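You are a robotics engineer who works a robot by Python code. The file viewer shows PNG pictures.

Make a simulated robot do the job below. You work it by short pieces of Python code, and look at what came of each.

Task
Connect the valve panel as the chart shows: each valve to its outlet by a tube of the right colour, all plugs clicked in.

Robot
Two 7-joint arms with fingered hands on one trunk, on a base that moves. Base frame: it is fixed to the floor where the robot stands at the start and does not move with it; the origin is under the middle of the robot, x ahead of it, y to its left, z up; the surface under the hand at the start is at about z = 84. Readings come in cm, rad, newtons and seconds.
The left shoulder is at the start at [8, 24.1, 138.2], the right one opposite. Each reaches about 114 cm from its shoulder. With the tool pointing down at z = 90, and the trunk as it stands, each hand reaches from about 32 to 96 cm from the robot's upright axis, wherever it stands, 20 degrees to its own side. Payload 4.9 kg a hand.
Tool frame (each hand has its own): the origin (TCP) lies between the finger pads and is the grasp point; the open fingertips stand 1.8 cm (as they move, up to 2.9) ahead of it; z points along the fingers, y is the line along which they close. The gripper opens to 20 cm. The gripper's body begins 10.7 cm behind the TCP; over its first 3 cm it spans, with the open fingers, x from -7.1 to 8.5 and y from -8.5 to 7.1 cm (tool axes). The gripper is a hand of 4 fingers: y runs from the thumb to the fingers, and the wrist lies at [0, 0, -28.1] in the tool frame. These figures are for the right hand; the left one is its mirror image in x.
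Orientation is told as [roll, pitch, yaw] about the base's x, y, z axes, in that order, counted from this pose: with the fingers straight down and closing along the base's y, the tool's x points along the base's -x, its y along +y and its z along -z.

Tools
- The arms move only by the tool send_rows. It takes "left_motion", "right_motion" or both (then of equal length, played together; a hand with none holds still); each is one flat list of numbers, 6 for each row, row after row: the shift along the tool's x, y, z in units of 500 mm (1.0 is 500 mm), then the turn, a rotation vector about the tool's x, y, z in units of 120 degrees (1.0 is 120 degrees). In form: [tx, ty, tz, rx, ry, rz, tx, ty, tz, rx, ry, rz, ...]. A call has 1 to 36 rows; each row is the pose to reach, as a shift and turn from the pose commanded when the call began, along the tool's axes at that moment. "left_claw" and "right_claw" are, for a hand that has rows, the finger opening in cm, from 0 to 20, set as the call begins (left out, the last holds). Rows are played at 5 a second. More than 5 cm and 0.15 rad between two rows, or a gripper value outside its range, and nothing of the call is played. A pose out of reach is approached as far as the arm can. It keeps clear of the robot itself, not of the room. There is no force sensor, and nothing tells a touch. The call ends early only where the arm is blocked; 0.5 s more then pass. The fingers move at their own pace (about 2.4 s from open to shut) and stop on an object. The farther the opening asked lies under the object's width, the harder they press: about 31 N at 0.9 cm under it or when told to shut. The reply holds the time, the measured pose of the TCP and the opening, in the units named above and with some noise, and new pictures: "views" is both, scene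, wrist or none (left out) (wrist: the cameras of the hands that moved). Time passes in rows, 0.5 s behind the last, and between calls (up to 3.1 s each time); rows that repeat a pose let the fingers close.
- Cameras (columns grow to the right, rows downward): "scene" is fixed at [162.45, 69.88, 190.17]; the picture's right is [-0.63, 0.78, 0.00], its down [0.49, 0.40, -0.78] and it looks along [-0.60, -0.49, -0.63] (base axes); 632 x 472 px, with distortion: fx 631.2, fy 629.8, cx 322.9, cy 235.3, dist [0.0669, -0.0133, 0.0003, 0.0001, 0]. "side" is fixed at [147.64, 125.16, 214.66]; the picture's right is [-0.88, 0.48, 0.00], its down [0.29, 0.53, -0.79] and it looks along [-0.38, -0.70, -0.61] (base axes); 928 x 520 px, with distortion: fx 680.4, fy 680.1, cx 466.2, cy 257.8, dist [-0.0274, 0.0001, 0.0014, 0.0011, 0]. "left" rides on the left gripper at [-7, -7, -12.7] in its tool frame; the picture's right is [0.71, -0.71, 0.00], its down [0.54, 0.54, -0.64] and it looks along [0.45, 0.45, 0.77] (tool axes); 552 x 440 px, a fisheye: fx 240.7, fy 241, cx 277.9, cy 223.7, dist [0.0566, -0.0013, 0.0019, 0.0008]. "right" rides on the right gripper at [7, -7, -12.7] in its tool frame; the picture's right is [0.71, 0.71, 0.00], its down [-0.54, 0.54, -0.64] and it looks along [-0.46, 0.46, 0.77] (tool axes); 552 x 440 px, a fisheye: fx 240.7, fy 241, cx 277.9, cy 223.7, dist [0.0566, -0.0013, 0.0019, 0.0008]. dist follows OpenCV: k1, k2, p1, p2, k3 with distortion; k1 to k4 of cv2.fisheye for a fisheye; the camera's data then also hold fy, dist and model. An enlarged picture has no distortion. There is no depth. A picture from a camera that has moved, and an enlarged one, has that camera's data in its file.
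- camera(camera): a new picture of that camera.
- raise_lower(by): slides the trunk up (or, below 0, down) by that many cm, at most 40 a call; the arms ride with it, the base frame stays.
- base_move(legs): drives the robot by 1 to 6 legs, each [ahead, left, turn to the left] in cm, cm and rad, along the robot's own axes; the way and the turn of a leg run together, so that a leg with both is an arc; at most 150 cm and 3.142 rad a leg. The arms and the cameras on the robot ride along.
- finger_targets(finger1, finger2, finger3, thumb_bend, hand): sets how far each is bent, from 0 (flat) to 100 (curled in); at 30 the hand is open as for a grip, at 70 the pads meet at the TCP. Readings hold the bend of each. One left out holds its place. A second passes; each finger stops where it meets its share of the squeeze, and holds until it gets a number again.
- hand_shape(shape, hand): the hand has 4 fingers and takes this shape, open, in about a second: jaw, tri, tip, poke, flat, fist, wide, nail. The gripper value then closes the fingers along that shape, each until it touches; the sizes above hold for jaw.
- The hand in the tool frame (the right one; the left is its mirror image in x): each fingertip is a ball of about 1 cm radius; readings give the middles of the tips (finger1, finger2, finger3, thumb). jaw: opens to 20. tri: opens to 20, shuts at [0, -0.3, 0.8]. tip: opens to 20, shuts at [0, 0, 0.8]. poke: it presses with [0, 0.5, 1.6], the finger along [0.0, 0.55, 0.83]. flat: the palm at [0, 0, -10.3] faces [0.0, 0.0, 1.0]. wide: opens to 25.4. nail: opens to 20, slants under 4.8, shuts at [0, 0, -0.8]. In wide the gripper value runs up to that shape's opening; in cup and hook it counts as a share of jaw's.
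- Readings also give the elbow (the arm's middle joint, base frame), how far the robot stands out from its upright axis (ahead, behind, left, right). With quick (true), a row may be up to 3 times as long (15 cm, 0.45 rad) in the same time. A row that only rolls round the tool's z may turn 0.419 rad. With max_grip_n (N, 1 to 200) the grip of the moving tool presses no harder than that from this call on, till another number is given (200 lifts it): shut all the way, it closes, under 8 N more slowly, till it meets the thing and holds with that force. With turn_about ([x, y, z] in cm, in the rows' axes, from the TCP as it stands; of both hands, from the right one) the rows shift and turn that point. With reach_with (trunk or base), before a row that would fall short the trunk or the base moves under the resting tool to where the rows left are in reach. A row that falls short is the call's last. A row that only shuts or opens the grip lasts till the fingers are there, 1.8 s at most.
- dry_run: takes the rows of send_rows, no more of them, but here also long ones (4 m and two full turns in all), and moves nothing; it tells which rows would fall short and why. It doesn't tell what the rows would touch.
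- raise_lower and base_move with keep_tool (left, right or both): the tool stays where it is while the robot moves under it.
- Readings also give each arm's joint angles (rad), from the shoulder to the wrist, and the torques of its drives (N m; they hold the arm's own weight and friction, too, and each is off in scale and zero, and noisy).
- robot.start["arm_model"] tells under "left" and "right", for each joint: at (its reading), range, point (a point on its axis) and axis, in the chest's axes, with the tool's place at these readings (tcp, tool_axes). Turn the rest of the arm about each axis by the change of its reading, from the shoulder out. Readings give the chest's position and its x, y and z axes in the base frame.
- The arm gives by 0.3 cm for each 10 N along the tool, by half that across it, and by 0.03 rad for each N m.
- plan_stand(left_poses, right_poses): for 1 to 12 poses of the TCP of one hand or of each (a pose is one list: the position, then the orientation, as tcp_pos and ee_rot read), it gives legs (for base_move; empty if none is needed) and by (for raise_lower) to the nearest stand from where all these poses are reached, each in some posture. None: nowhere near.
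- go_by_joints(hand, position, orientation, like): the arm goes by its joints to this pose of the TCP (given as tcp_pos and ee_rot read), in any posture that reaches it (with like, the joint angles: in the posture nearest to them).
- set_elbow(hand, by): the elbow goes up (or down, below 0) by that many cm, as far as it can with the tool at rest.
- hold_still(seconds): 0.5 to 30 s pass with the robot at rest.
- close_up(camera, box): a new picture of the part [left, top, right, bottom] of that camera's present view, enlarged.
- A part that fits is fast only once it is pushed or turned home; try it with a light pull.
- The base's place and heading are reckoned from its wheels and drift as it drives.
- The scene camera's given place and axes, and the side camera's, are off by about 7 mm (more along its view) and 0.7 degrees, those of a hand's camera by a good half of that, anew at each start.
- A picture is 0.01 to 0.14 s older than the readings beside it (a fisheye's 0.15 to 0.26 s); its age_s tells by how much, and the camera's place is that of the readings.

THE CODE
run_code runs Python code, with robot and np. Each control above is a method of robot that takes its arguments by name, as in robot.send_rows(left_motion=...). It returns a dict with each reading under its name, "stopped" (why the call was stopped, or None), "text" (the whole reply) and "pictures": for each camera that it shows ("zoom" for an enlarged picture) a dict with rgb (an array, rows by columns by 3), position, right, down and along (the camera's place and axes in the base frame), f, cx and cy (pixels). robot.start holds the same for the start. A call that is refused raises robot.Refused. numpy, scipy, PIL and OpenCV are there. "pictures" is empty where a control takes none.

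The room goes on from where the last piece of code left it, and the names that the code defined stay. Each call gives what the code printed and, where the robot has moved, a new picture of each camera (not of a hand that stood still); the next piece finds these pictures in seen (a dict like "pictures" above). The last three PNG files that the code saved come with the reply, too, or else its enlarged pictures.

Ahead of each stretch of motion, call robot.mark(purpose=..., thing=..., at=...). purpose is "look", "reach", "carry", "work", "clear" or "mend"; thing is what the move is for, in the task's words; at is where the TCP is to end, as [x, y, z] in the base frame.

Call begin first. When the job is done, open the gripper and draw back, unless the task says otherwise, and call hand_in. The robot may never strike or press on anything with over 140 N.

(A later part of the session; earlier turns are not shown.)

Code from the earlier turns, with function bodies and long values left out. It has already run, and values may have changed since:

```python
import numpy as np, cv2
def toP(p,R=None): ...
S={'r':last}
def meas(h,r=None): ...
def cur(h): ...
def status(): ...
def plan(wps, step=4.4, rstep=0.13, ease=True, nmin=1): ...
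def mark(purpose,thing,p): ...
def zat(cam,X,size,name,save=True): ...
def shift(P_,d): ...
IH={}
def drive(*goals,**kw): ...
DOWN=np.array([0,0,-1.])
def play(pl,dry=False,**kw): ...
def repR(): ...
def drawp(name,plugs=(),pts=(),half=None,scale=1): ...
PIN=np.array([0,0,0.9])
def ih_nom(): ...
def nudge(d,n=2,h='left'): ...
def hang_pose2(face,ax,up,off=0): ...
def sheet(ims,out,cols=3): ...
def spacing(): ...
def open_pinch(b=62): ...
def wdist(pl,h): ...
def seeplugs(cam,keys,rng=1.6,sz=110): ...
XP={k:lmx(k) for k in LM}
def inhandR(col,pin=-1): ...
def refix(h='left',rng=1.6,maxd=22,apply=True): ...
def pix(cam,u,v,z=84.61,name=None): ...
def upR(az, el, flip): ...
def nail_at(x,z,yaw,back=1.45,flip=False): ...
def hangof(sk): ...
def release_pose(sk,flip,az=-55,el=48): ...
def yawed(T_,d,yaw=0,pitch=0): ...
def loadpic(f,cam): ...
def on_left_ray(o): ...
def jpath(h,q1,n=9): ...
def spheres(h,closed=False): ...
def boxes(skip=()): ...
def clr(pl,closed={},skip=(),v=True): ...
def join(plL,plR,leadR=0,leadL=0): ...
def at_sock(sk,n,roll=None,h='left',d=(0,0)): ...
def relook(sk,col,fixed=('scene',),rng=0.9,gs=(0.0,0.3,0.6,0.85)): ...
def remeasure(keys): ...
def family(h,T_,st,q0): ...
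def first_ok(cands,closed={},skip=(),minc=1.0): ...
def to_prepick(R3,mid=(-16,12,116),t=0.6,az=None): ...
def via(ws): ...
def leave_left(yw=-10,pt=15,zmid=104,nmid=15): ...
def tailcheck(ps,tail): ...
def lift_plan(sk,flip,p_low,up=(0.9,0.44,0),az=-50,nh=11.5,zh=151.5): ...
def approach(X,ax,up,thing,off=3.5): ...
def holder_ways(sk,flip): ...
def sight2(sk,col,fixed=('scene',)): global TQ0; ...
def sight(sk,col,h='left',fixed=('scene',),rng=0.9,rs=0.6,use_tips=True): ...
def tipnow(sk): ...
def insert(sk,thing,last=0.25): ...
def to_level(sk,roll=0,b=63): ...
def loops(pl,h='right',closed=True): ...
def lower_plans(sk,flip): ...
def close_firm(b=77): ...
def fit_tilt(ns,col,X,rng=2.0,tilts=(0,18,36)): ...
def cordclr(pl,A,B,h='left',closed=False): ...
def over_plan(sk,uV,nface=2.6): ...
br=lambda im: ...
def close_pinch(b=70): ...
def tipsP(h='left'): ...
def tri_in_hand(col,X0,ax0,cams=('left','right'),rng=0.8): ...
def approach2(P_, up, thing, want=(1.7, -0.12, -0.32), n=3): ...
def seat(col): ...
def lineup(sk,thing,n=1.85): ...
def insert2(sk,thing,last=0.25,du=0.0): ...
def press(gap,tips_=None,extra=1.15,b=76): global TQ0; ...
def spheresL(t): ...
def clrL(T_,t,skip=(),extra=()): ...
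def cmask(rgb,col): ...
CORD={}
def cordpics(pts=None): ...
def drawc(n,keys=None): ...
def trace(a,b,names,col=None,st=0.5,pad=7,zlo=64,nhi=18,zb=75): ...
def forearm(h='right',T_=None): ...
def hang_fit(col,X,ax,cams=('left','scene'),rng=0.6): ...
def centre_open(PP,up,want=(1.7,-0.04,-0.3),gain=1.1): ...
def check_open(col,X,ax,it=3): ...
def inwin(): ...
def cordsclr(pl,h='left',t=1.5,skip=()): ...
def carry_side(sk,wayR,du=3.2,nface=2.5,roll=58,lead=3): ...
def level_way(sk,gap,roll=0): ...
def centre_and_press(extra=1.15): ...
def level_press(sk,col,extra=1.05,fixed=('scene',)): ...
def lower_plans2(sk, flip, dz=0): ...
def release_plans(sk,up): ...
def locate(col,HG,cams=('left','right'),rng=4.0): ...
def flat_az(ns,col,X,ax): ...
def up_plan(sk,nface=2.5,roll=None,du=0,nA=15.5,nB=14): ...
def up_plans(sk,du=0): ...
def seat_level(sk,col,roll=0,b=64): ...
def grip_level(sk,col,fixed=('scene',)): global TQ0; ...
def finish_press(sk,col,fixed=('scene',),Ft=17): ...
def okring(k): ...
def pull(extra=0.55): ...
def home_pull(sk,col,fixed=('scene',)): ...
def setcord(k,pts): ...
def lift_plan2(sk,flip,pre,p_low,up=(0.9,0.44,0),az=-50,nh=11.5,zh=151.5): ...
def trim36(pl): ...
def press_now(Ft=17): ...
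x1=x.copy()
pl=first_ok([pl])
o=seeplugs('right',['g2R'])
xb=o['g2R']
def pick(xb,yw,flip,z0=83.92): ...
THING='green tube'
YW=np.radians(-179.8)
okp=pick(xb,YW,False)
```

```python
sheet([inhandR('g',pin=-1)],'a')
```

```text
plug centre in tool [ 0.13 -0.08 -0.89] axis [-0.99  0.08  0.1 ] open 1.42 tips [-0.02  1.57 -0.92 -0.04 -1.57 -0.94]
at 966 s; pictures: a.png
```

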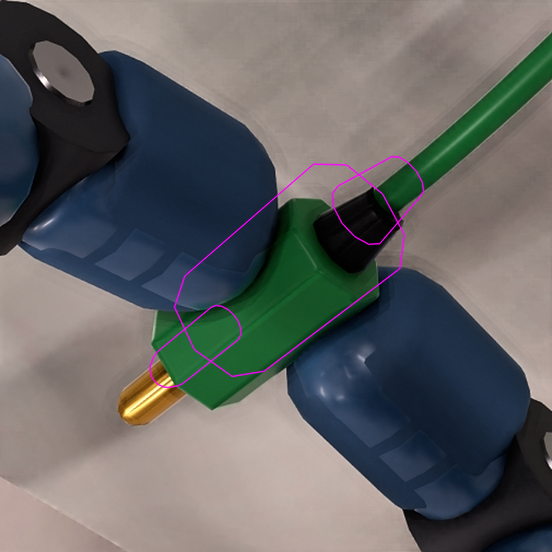

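```python
far=XP['g2L'][:3]
W=[(np.array([-33.5,-38.5,97.]),upR(-172,78,False)),(np.array([-26,-36.5,111.]),upR(-130,55,False)),(np.array([-17,-35,122.]),upR(-88,37,False)),(np.array([-12,-34,127.]),upR(-65,28,False))]
pl=plan({'right':W}); print(len(pl['right']),wdist(pl,'right'),[round(np.linalg.norm(p-far),1) for p,_ in pl['right']])
pl2={'right':pl['right'],'left':[cur('left')]*len(pl['right'])}; clr(pl2,{'right':True})
pl=first_ok([pl],{'right':True},minc=0.5)
```

```text
20 [78. 77. 76. 75. 74. 73. 71. 70. 68. 66. 64. 62. 60. 59. 57. 55. 54. 53. 52. 52.] [np.float64(52.2), np.float64(51.4), np.float64(50.8), np.float64(50.3), np.float64(50.0), np.float64(49.9), np.float64(49.7), np.float64(49.6), np.float64(49.5), np.float64(49.5), np.float64(49.5), np.float64(49.5), np.float64(49.5), np.float64(49.6), np.float64(49.7), np.float64(50.0), np.float64(50.2), np.float64(50.5), np.float64(50.9), np.float64(51.0)]
right chart 4.3 (row 11, at [-12.6   0.   -1. ]); table 4.7 (row 0, at [12.6  0.  -1. ]); post2 6.4 (row 4, at [ 0.   6.3 -4.6])
left blocks 11.9 (row 0, at [ 0.  -4.5 -5. ]); panel 15.5 (row 0, at [ 0.  -4.5 -5. ]); V3 23.2 (row 0, at [ -7.   -7.  -12.7])
hands 16.9 (row 19)
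rows 20 every row is in reach
right chart 4.3 (row 11, at [-12.6   0.   -1. ]); table 4.7 (row 0, at [12.6  0.  -1. ]); post2 6.4 (row 4, at [ 0.   6.3 -4.6])
candidate 0
at 966 s; pictures: scene, side
```

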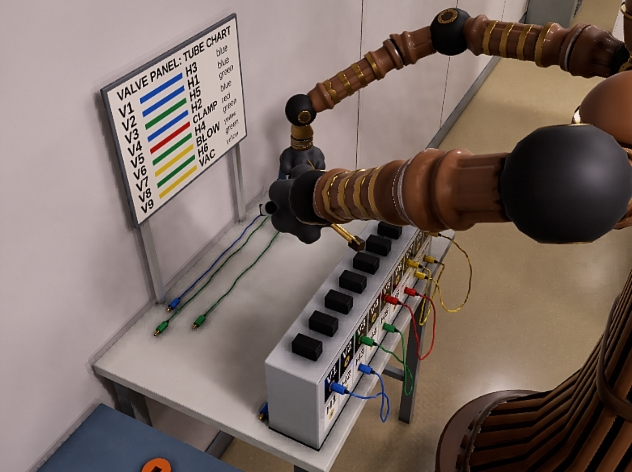

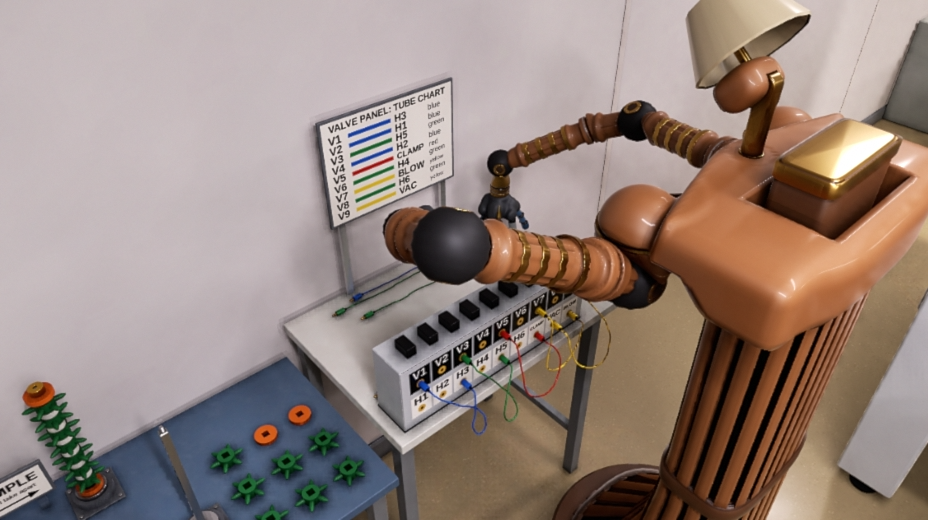

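```python
mark('carry','green tube',W[-1][0]); play(pl,right_claw=0,max_grip_n=12); repR(); status()
```

```text
tcp [-11.87 -33.77 127.26] err [0.13 0.23 0.26] tips z [116.72 127.7  137.2  127.68] [-0.02  1.57 -0.92  0.   -1.37 -0.88] open 1.24 tq [-1.17 28.8  14.8  -3.57 -1.7   0.04  0.02]
t 970.4 base [-22.72  42.59] -90.4 chest z 137.4
left tcp [  7.36 -15.99 121.09] err [-0.04  0.23  0.22] [-0.09 -0.07 -0.  ] elbow [ 39.86  29.91 159.96] q [ 1.55  2.13 -1.88  2.26 -0.16  0.34  1.78] bend [63.0, 100.0, 63.0, 92.0]
right tcp [-11.87 -33.77 127.26] err [0.13 0.23 0.26] [-0.07  0.17 -0.01] elbow [-62.51  -5.29 150.05] q [ 0.47  1.87 -1.7   2.05  0.63 -1.04  0.01] bend [26.0, 73.0, 26.0, 63.0]
at 971 s; pictures: scene, right, side
```

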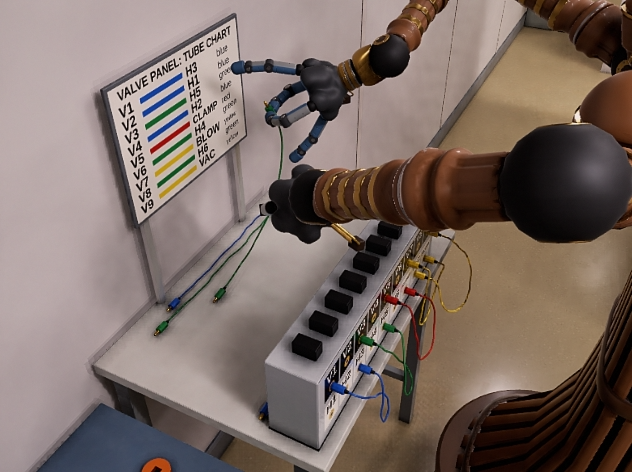

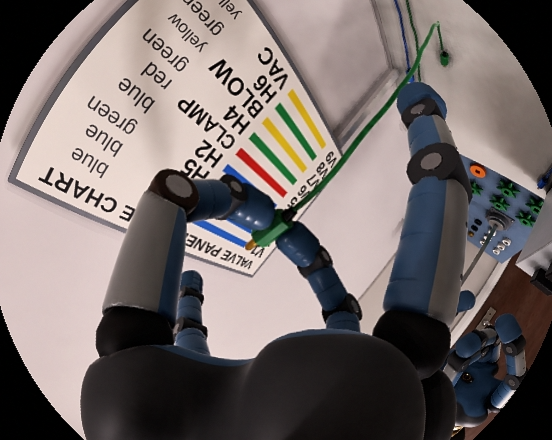

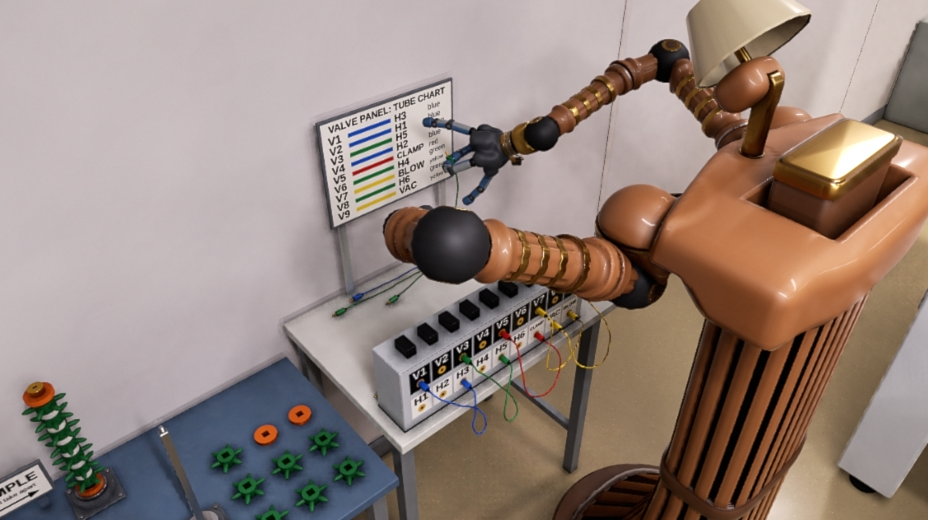

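```python
T_keep=cur('right')
r=drive([-25.5,71,np.radians(-90)],keep_tool='right'); print(r.get('stopped')); status(); repR()
```

```text
None
t 980.8 base [-25.86  70.44] -90.3 chest z 137.25
left tcp [  4.53  11.69 121.06] err [0. 0. 0.] [0. 0. 0.] elbow [ 37.06  57.59 160.21] q [ 1.55  2.13 -1.87  2.26 -0.15  0.34  1.78] bend [63.0, 100.0, 63.0, 93.0]
right tcp [-12.68 -34.7  127.14] err [0. 0. 0.] [0. 0. 0.] elbow [-51.62  18.58 145.1 ] q [ 0.13  1.78 -1.87  1.04  1.1  -0.52 -0.64] bend [26.0, 73.0, 26.0, 63.0]
tcp [-12.68 -34.7  127.14] err [0. 0. 0.] tips z [116.6  127.59 137.08 127.56] [-0.02  1.57 -0.92  0.   -1.37 -0.88] open 1.24 tq [-1.33 41.5  12.51 -5.69 -0.83  1.26 -0.07]
at 981 s; pictures: scene, right, left, side
```

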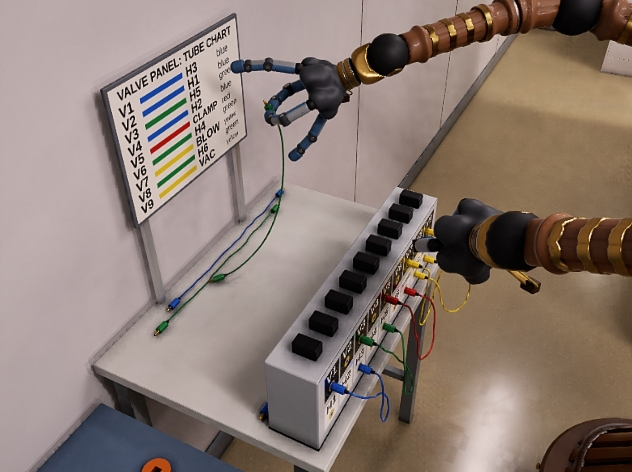

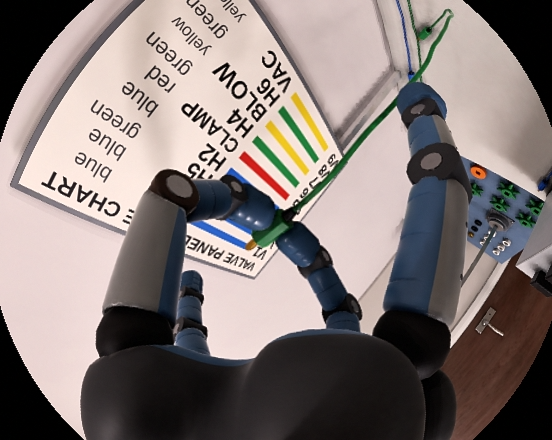

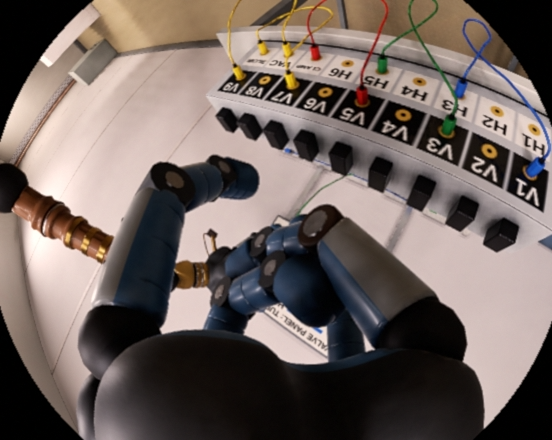

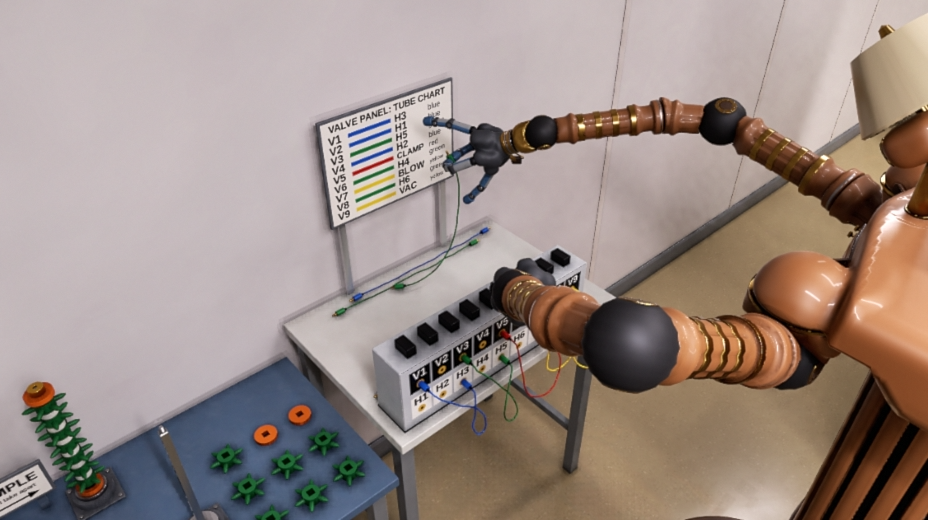

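```python
im=refix(); fp=pix('scene',217,278); print(fp,pix('side',399,286))
a=zat('scene',fp,70,'a',0); b=zat('side',fp,90,'b',0)
UPH=np.array([0.8,0.6,0]); pl,HG=lift_plan('V8',False,(-8,-34),UPH); print(len(pl['left']),wdist(pl,'right'),wdist(pl,'left'))
pl=first_ok([pl],{'right':True}); 
if pl: cordsclr(pl,t=2.75)
sheet([a['rgb'],b['rgb']],'a',2)
```

```text
left [('V3', 41), ('V4', 55), ('V2', 58), ('V5', 36), ('V6', 37)] shift [ 0.25  0.73 -0.07] rot [-0.07  0.09 -0.12] res 0.8
true - reckoned [ 0.45  0.5  -0.09]
[  0.17 -44.59  84.61] [ -0.1  -44.53  84.61]
panel clearance of the hanging plug 8.0 hang [-19.71  13.08  99.98]
31 [80. 80. 80. 80. 81. 81. 81. 82. 82. 83. 83. 82. 81. 80. 78. 75. 72. 69. 66. 63. 60. 57. 54. 51. 48. 45. 43. 42. 41. 40. 40.] [45. 45. 45. 45. 45. 45. 45. 45. 45. 45. 45. 45. 45. 45. 45. 45. 45. 45. 45. 45. 45. 44. 42. 41. 40. 38. 38. 37. 37. 36. 36.]
rows 31 every row is in reach
right chart 9.5 (row 0, at [-12.6   0.   -1. ]); wall 14.7 (row 0, at [-12.6   0.   -1. ]); blocks 19.8 (row 0, at [12.6  0.  -1. ])
left V7 10.5 (row 30, at [4.  0.  0.9]); V5 11.8 (row 28, at [ 6.   0.  -1.2]); panel 11.9 (row 27, at [ 6.   0.  -1.2])
hands 26.4 (row 30)
candidate 0
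left to cords: []
at 981 s; pictures: scene, side, a.png
```

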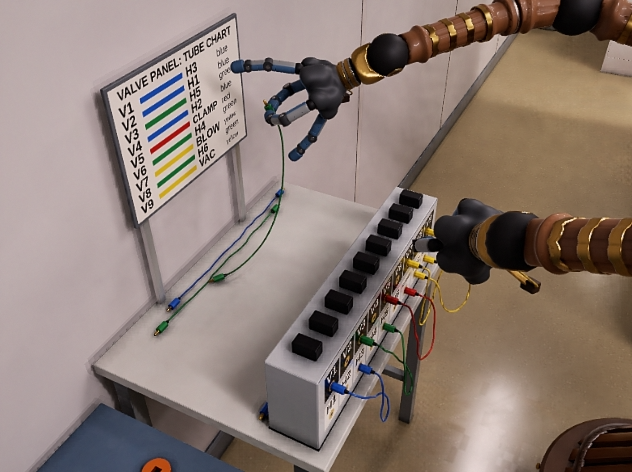

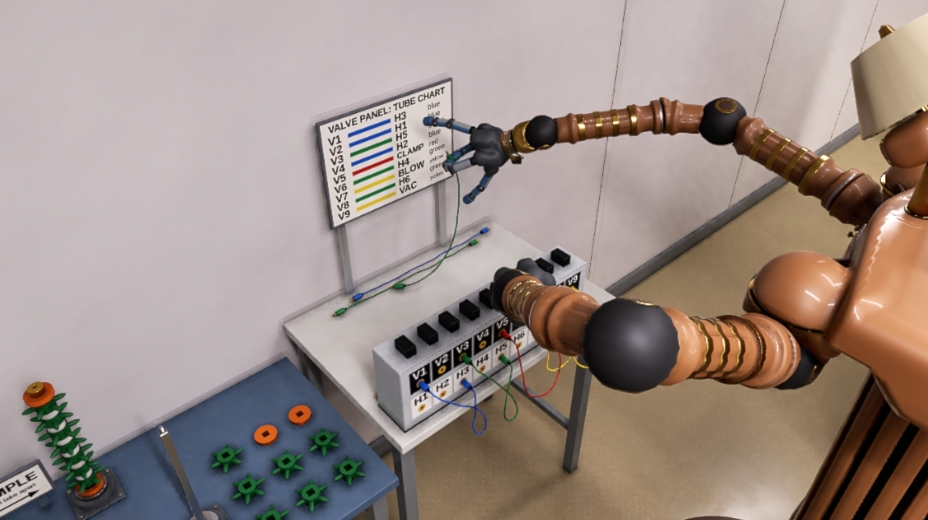

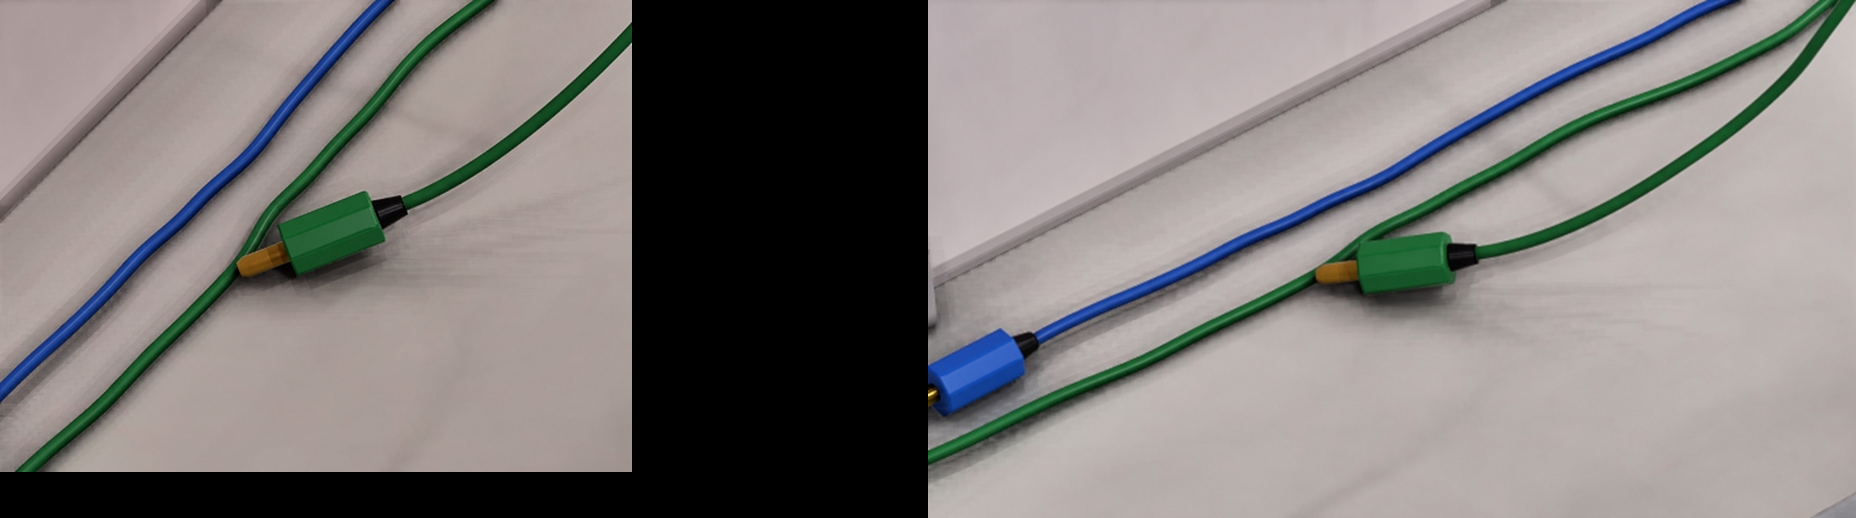

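```python
mark('carry','green tube',pl['right'][-1][0]); play(pl); status(); repR()
```

```text
t 988.1 base [-25.41  70.93] -90.3 chest z 137.17
left tcp [-12.7   17.96 102.28] err [ 0.05 -0.34 -0.01] [ 0.15 -0.11 -0.05] elbow [ 35.33  38.8  147.29] q [ 1.06  1.85 -2.3   2.47 -0.23 -0.42  1.7 ] bend [63.0, 100.0, 63.0, 93.0]
right tcp [-18.45  11.64 151.38] err [-0.07  0.14 -0.12] [ 0.16 -0.19  0.21] elbow [-74.84  27.28 145.45] q [ 0.7   1.71 -0.99  2.39  0.93 -1.22 -0.41] bend [26.0, 73.0, 26.0, 63.0]
tcp [-18.45  11.64 151.38] err [-0.07  0.14 -0.12] tips z [139.99 151.64 162.41 151.6 ] [-0.02  1.57 -0.92  0.   -1.37 -0.88] open 1.24 tq [-1.57 24.   12.38 -6.11 -1.92  0.93 -0.02]
at 989 s; pictures: scene, right, left, side
```

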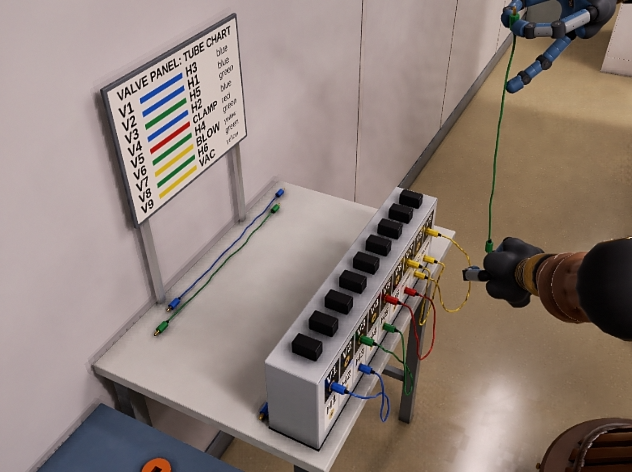

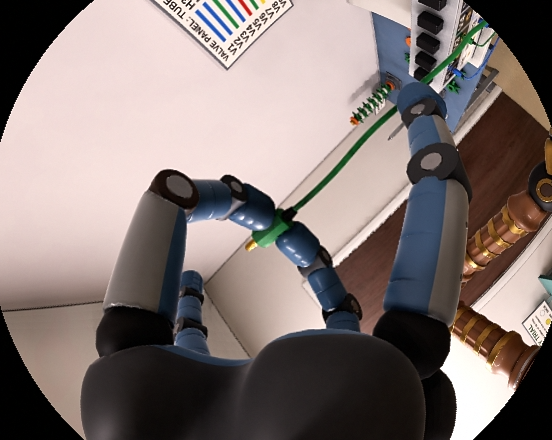

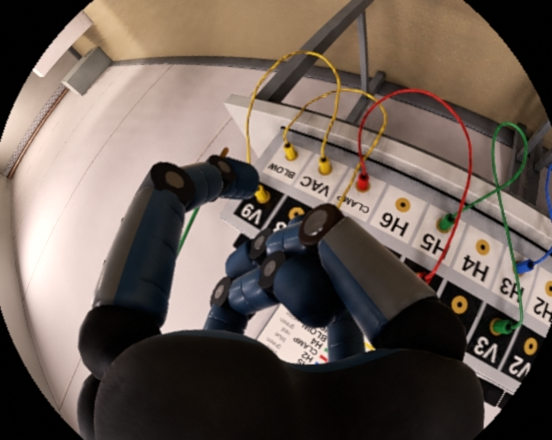

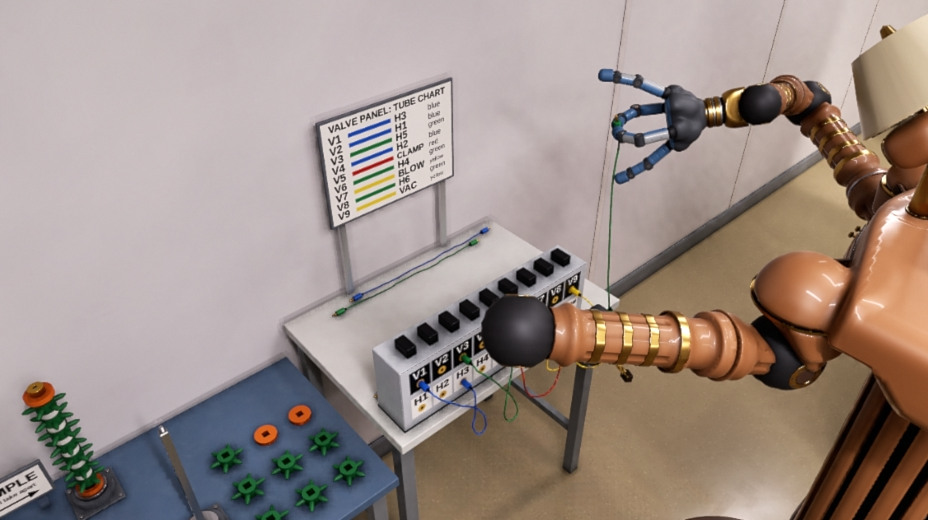

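```python
refix(); X,R_,az=hang_fit('g',HG,DOWN,rng=2.5); print(X,az)
```

```text
left [('V4', 60), ('V8', 36), ('H6', 58), ('H5', 36), ('H7', 43), ('V3', 38)] shift [-0.17  0.04 -0.14] rot [-0.05  0.02 -0.08] res 0.8
true - reckoned [-0.14 -0.09 -0.01]
['wleft'] [-19.65  12.27  99.71] axis [ 0.03  0.04 -1.  ] d [ 0.09  0.39 -0.52] [ 3.2 -2.2 -1.5] ['70/146']
['wscene'] [-19.51  12.56  99.75] axis [ 0.02 -0.02 -1.  ] d [-0.04  0.11 -0.02] [ 2.5  1.1 -0.9] ['98/105']
tri [-19.44  12.57  99.8 ] [0.01 0.01]
axis [ 0.02 -0.02 -1.  ] flat normals at az 42 +45k [np.int64(170), np.int64(169), np.int64(154)]
left only left face from pinch (ax,left,up) [ 1.98 -0.41 -8.12] axis left/up deg [-1.5 -0.2]
tri left face from pinch (ax,left,up) [ 1.9  -0.3  -7.76] axis left/up deg [-1.5 -0.2]
[-19.43  12.57  99.79] 42.488962086062855
at 993 s; pictures: a.png
```

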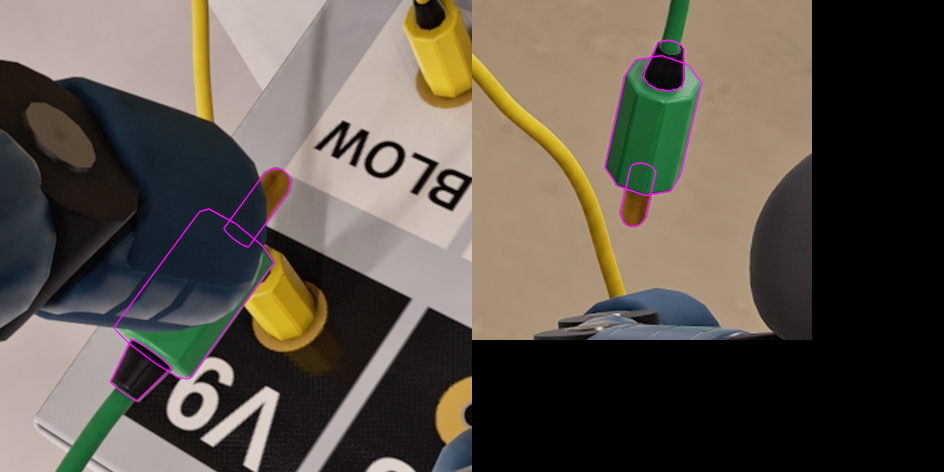

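```python
ns=cordpics(); trace('V9','H8',['cscene','cside','cleft'],nhi=20,zb=79); sheet([drawc(n,['V9']) for n in ('cscene','cside','cleft')],'a',3)
ax=R_[:,0]; UPH=np.array([np.cos(np.radians(42)),np.sin(np.radians(42)),0])
T1=hang_pose2(X,ax,UPH,2.5); pl=plan({'left':[T1]},step=2.5); pl=first_ok([pl]); cordsclr(pl,t=2.75); print(wdist(pl,'left'))
mark('reach','green tube',T1[0]); play(pl); status()
```

```text
V9 len 79.9 bad 0.13 
 [[-25.3, 3.8, 97.8], [-21.9, 7.7, 99.5], [-18.1, 12.7, 97.5], [-15.1, 13.7, 92.5], [-16.7, 13.1, 87.5], [-18.9, 11.8, 82.5], [-23.6, 10.7, 77.6], [-27.9, 9.3, 73.5], [-31.7, 6.6, 69.5], [-30.6, 6.5, 69.5], [-25.6, 9.0, 74.5], [-20.7, 9.1, 79.5], [-19.6, 6.8, 84.5], [-19.1, 4.0, 88.9]]
rows 4 every row is in reach
left V7 7.4 (row 3, at [4.  0.  0.9]); panel 9.6 (row 3, at [ 6.   0.  -1.2]); blocks 11.1 (row 3, at [ 6.   0.  -1.2])
candidate 0
left to cords: ['V9 [] at [2.75 0.   0.9 ]']
[36. 37. 37. 37.]
t 994.7 base [-25.55  70.84] -90.3 chest z 137.21
left tcp [-17.02  14.71 101.92] err [ 0.07 -0.05 -0.18] [ 0.3   0.1  -0.07] elbow [ 30.94  32.66 145.96] q [ 0.89  1.83 -2.29  2.45 -0.11 -0.62  1.73] bend [63.0, 100.0, 63.0, 92.0]
right tcp [-18.64  11.54 151.37] err [-0.12  0.13 -0.13] [ 0.07 -0.27  0.21] elbow [-74.83  27.12 145.63] q [ 0.7   1.71 -0.99  2.39  0.93 -1.22 -0.41] bend [26.0, 73.0, 26.0, 63.0]
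at 995 s; pictures: scene, left, side, a.png
```

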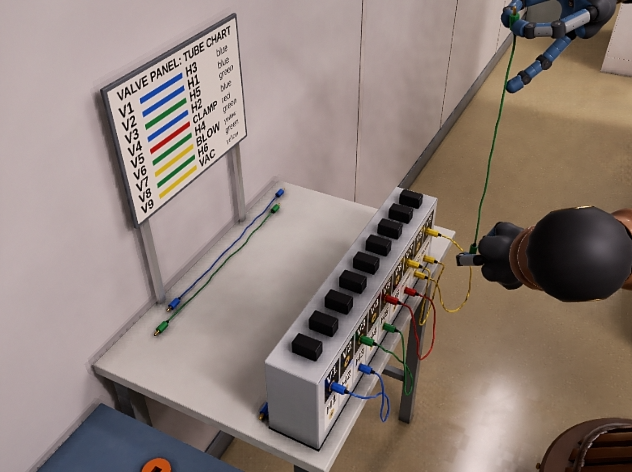

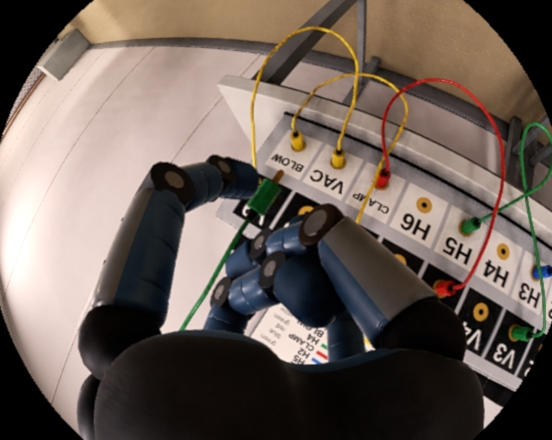

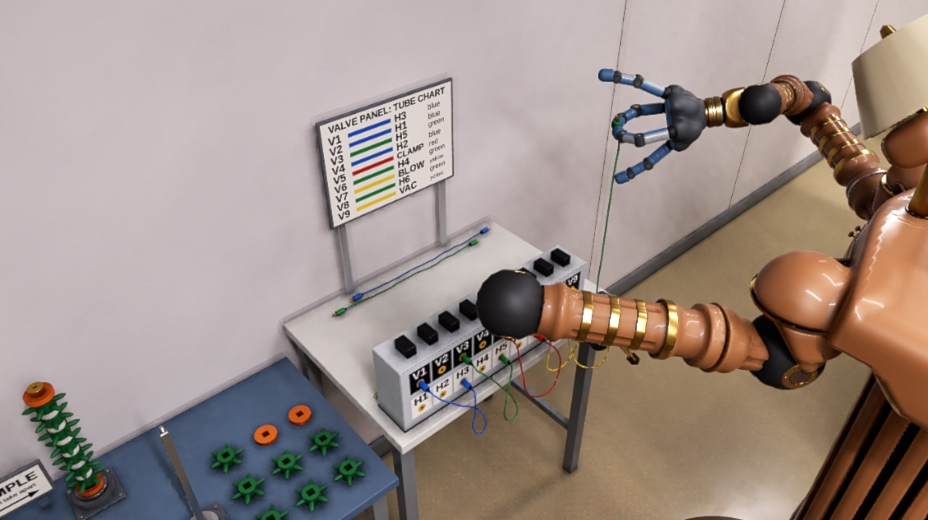

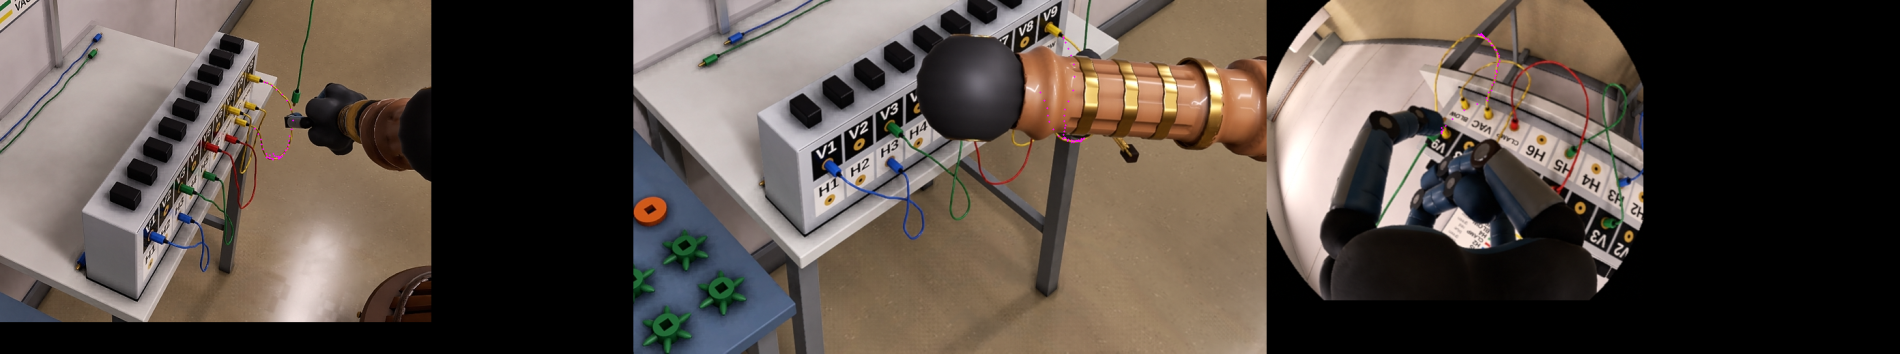

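```python
PP=check_open('g',X,ax); print(PP[1][:,0])
```

```text
left face from pinch (ax,left,up) [ 1.88 -0.12 -2.98] axis left/up deg [-0.   0.7]
[-19.65  12.13  99.47] flats off by 1 [(148, 0.0), (150, 0.0), (145, 0.01)]
[ 0.02 -0.01 -1.  ]
at 995 s; pictures: a.png
```

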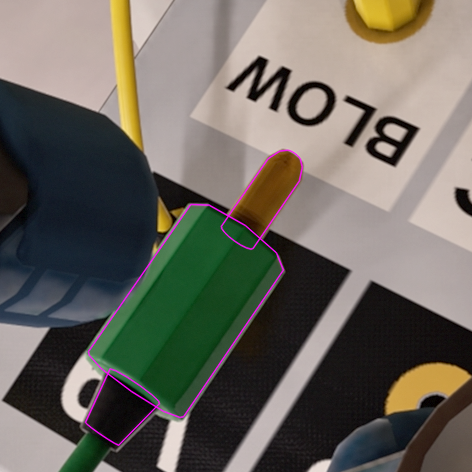

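```python
del CORD['V9']
approach2(PP,UPH,'green tube',want=(1.70,-0.08,-0.32))
```

```text
rows 3 every row is in reach
left V7 5.9 (row 2, at [ 6.   0.  -1.2]); panel 7.8 (row 2, at [ 6.   0.  -1.2]); V9 9.2 (row 2, at [4.  0.  0.9])
candidate 0
t 995.9 base [-25.55  70.84] -90.3 chest z 137.21
left tcp [-19.05  12.96 101.85] err [ 0.01  0.03 -0.08] [ 0.26  0.19 -0.09] elbow [ 28.8   30.6  146.16] q [ 0.83  1.83 -2.27  2.41 -0.05 -0.62  1.73] bend [63.0, 100.0, 63.0, 93.0]
right tcp [-18.62  11.59 151.39] err [-0.1   0.18 -0.11] [ 0.07 -0.27  0.21] elbow [-75.21  27.06 145.59] q [ 0.7   1.71 -0.99  2.39  0.93 -1.22 -0.41] bend [26.0, 73.0, 26.0, 63.0]
at 996 s; pictures: scene, left, side
```

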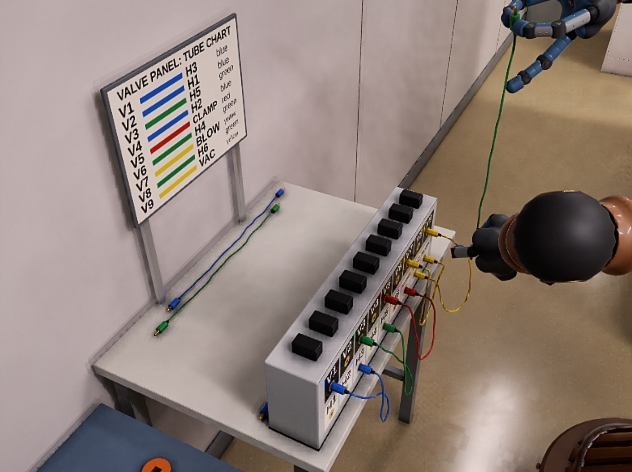

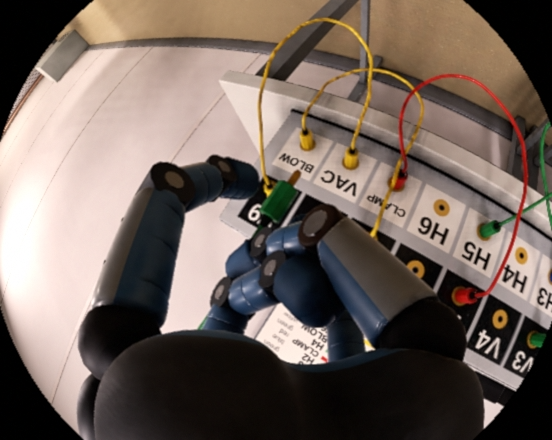

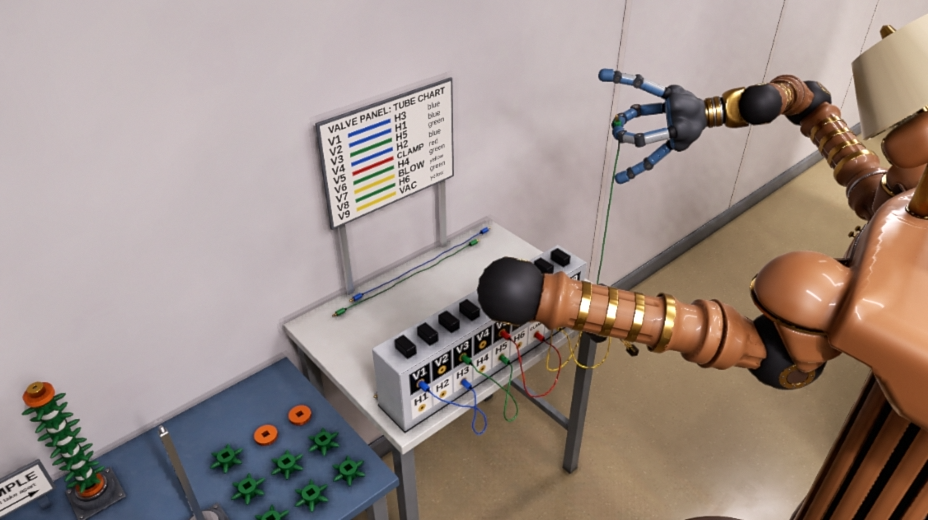

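```python
PP=check_open('g',PP[0],PP[1][:,0]); print(inwin())
```

```text
left face from pinch (ax,left,up) [1.54 0.02 0.23] axis left/up deg [-0.6 -1.1]
[-19.37  12.65  99.74] flats off by 9 [(176, 0.39), (179, 0.0), (178, 0.03)]
False
at 996 s; pictures: a.png
```

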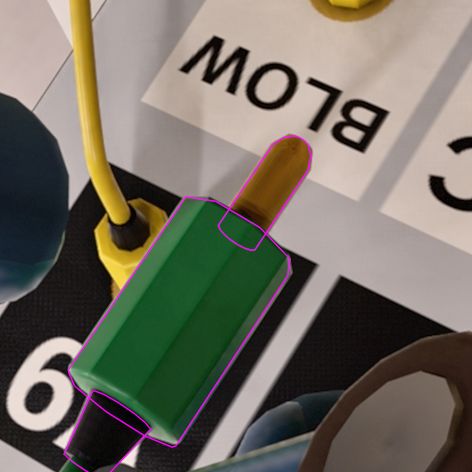

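```python
T_=toP(*meas('left')); n0=ih_nom(); print('tri-based',n0['R'].T@(T_[1].T@(X-T_[0])-PIN))
mv=T_[1]@n0['R']@np.array([-0.1,0.0,0.3]); print(mv); nudge(mv,1)
```

```text
tri-based [1.49 0.01 0.14]
[0.22 0.2  0.1 ]
at 997 s; pictures: scene, side
```

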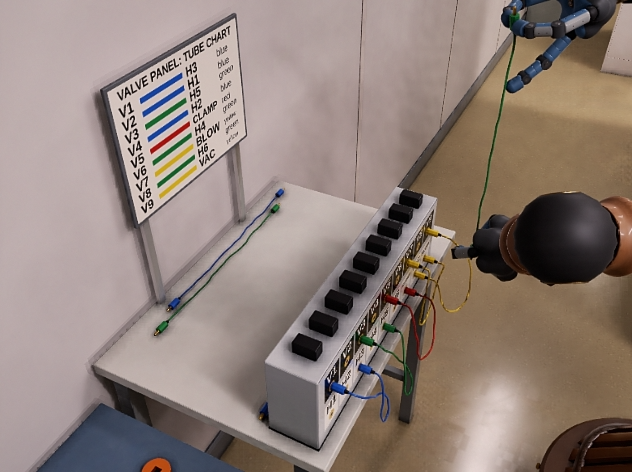

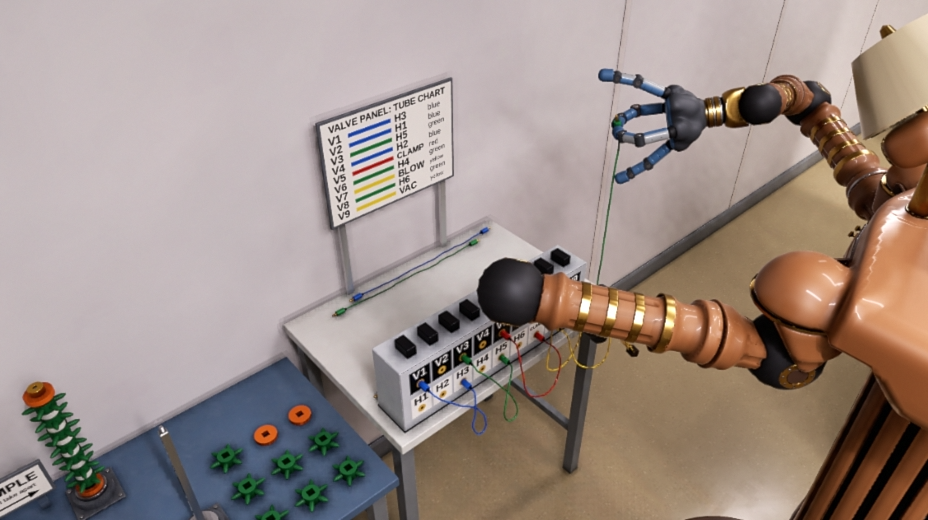

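```python
PP=check_open('g',PP[0],PP[1][:,0]); print(inwin()); T_=toP(*meas('left')); print('tri-based',n0['R'].T@(T_[1].T@(X-T_[0])-PIN))
```

```text
left face from pinch (ax,left,up) [ 1.58 -0.07  0.02] axis left/up deg [-0.5 -0.9]
[-19.28  12.67  99.67] flats off by 9 [(181, 0.0), (180, 0.0), (180, 0.01)]
False
tri-based [ 1.46 -0.05 -0.15]
at 997 s; pictures: a.png
```

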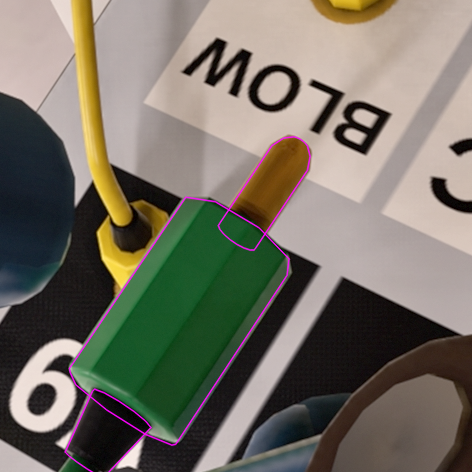

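```python
mv=T_[1]@n0['R']@np.array([-0.12,-0.05,0.2]); nudge(mv,1)
PP=check_open('g',PP[0],PP[1][:,0]); T_=toP(*meas('left')); tb=n0['R'].T@(T_[1].T@(X-T_[0])-PIN); print('tri-based',tb)
d=n0['R'].T@(IH['left']['p']-PIN)
if -0.45<(d[2]+tb[2])/2<-0.15: print(close_pinch(72))
```

```text
left face from pinch (ax,left,up) [ 1.72  0.03 -0.48] axis left/up deg [-0.8 -0.7]
[-19.47  12.51  99.65] flats off by -12 [(178, 0.0), (177, 0.01), (178, 0.0)]
tri-based [ 1.58  0.04 -0.4 ]
bend [67.0, 100.0, 66.0, 93.0] spacing 2.94 [-1.45 -0.01  1.03  1.49  0.08  1.11]
True
at 999 s; pictures: scene, side, a.png
```

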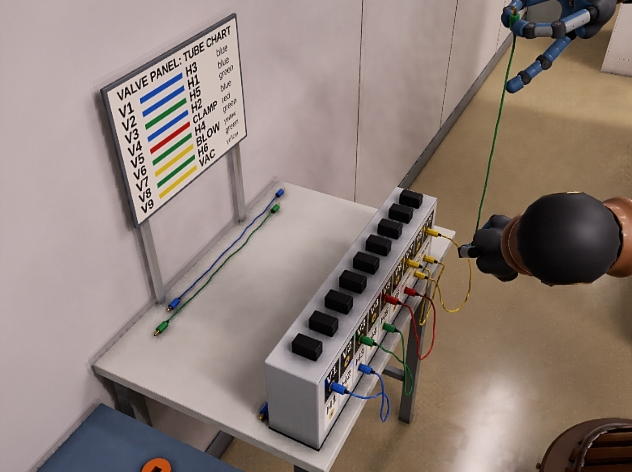

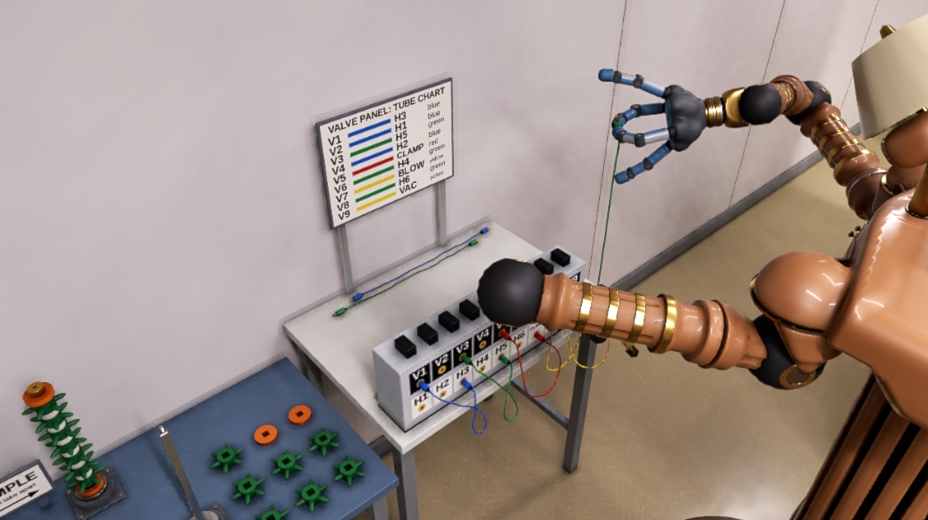

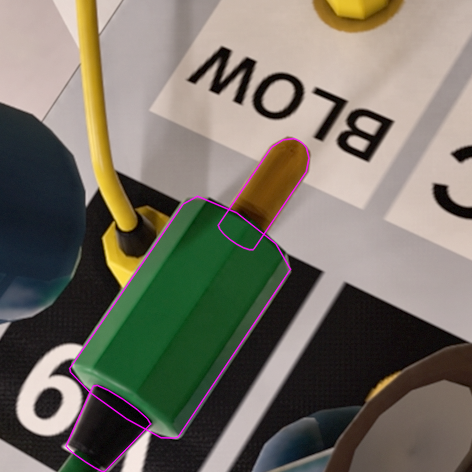

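```python
print(spacing())
if spacing()<3.3: seat('g')
```

```text
2.942464953062313
left face from pinch (ax,left,up) [ 1.7  -0.   -0.72] axis left/up deg [-4.5 -5.2]
edges 101
by tips left face from pinch (ax,left,up) [ 1.73 -0.05 -0.82] axis left/up deg [-4.5 -5.2]
rel to tips [ 1.65 -0.03 -0.67] roll 23.0 spacing 2.94
at 1000 s; pictures: a.png
```

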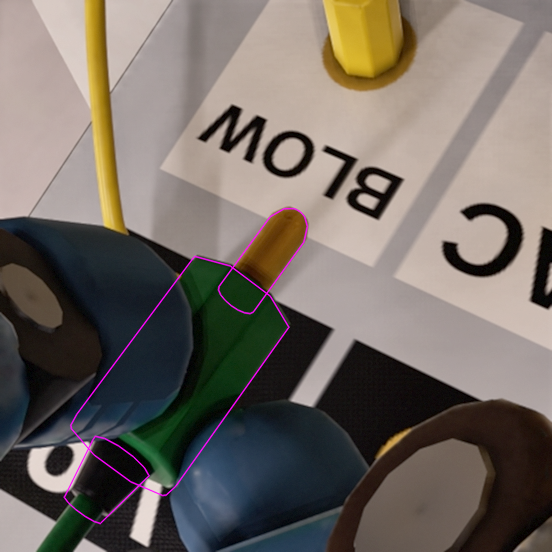

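```python
mark('mend','green tube',cur('left')[0]); open_pinch(64); T_=toP(*meas('left')); nudge(T_[1]@n0['R']@np.array([0,0.03,-0.22]),1)
```

```text
bend [63.0, 100.0, 64.0, 93.0] spacing 4.96
at 1002 s; pictures: scene, side
```

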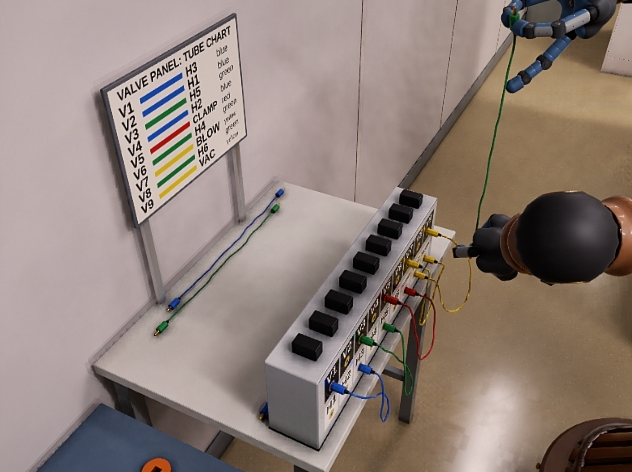

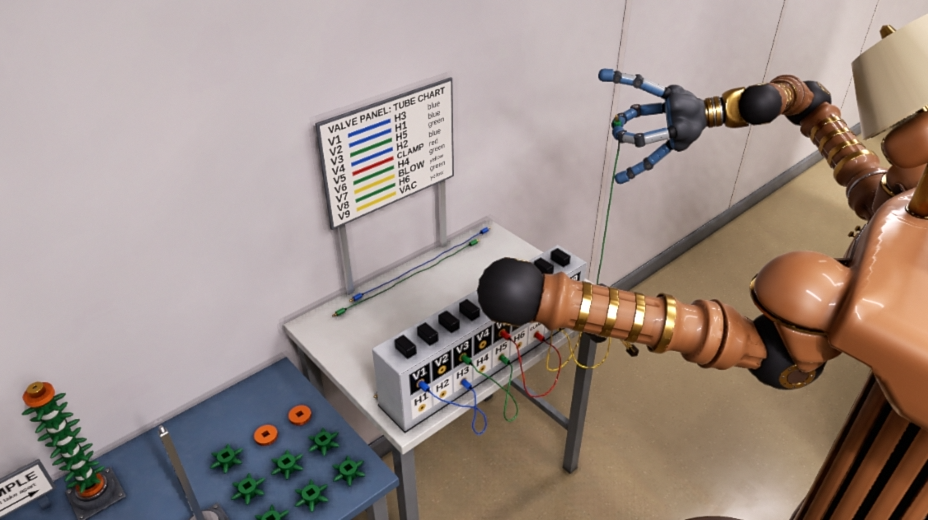

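```python
PP=check_open('g',PP[0],PP[1][:,0]); T_=toP(*meas('left')); tb=n0['R'].T@(T_[1].T@(X-T_[0])-PIN); print('tri-based',tb)
a=zat('left',PP[0],60,'a',0); sheet([br(a['rgb']),br(drawp('wleft',[PP],half=236))],'a',2)
```

```text
left face from pinch (ax,left,up) [ 1.62  0.15 -0.29] axis left/up deg [-0.6 -1.2]
[-19.48  12.57  99.76] flats off by 11 [(174, 0.02), (178, 0.0), (176, 0.02)]
tri-based [ 1.59  0.11 -0.25]
at 1010 s; pictures: a.png
```

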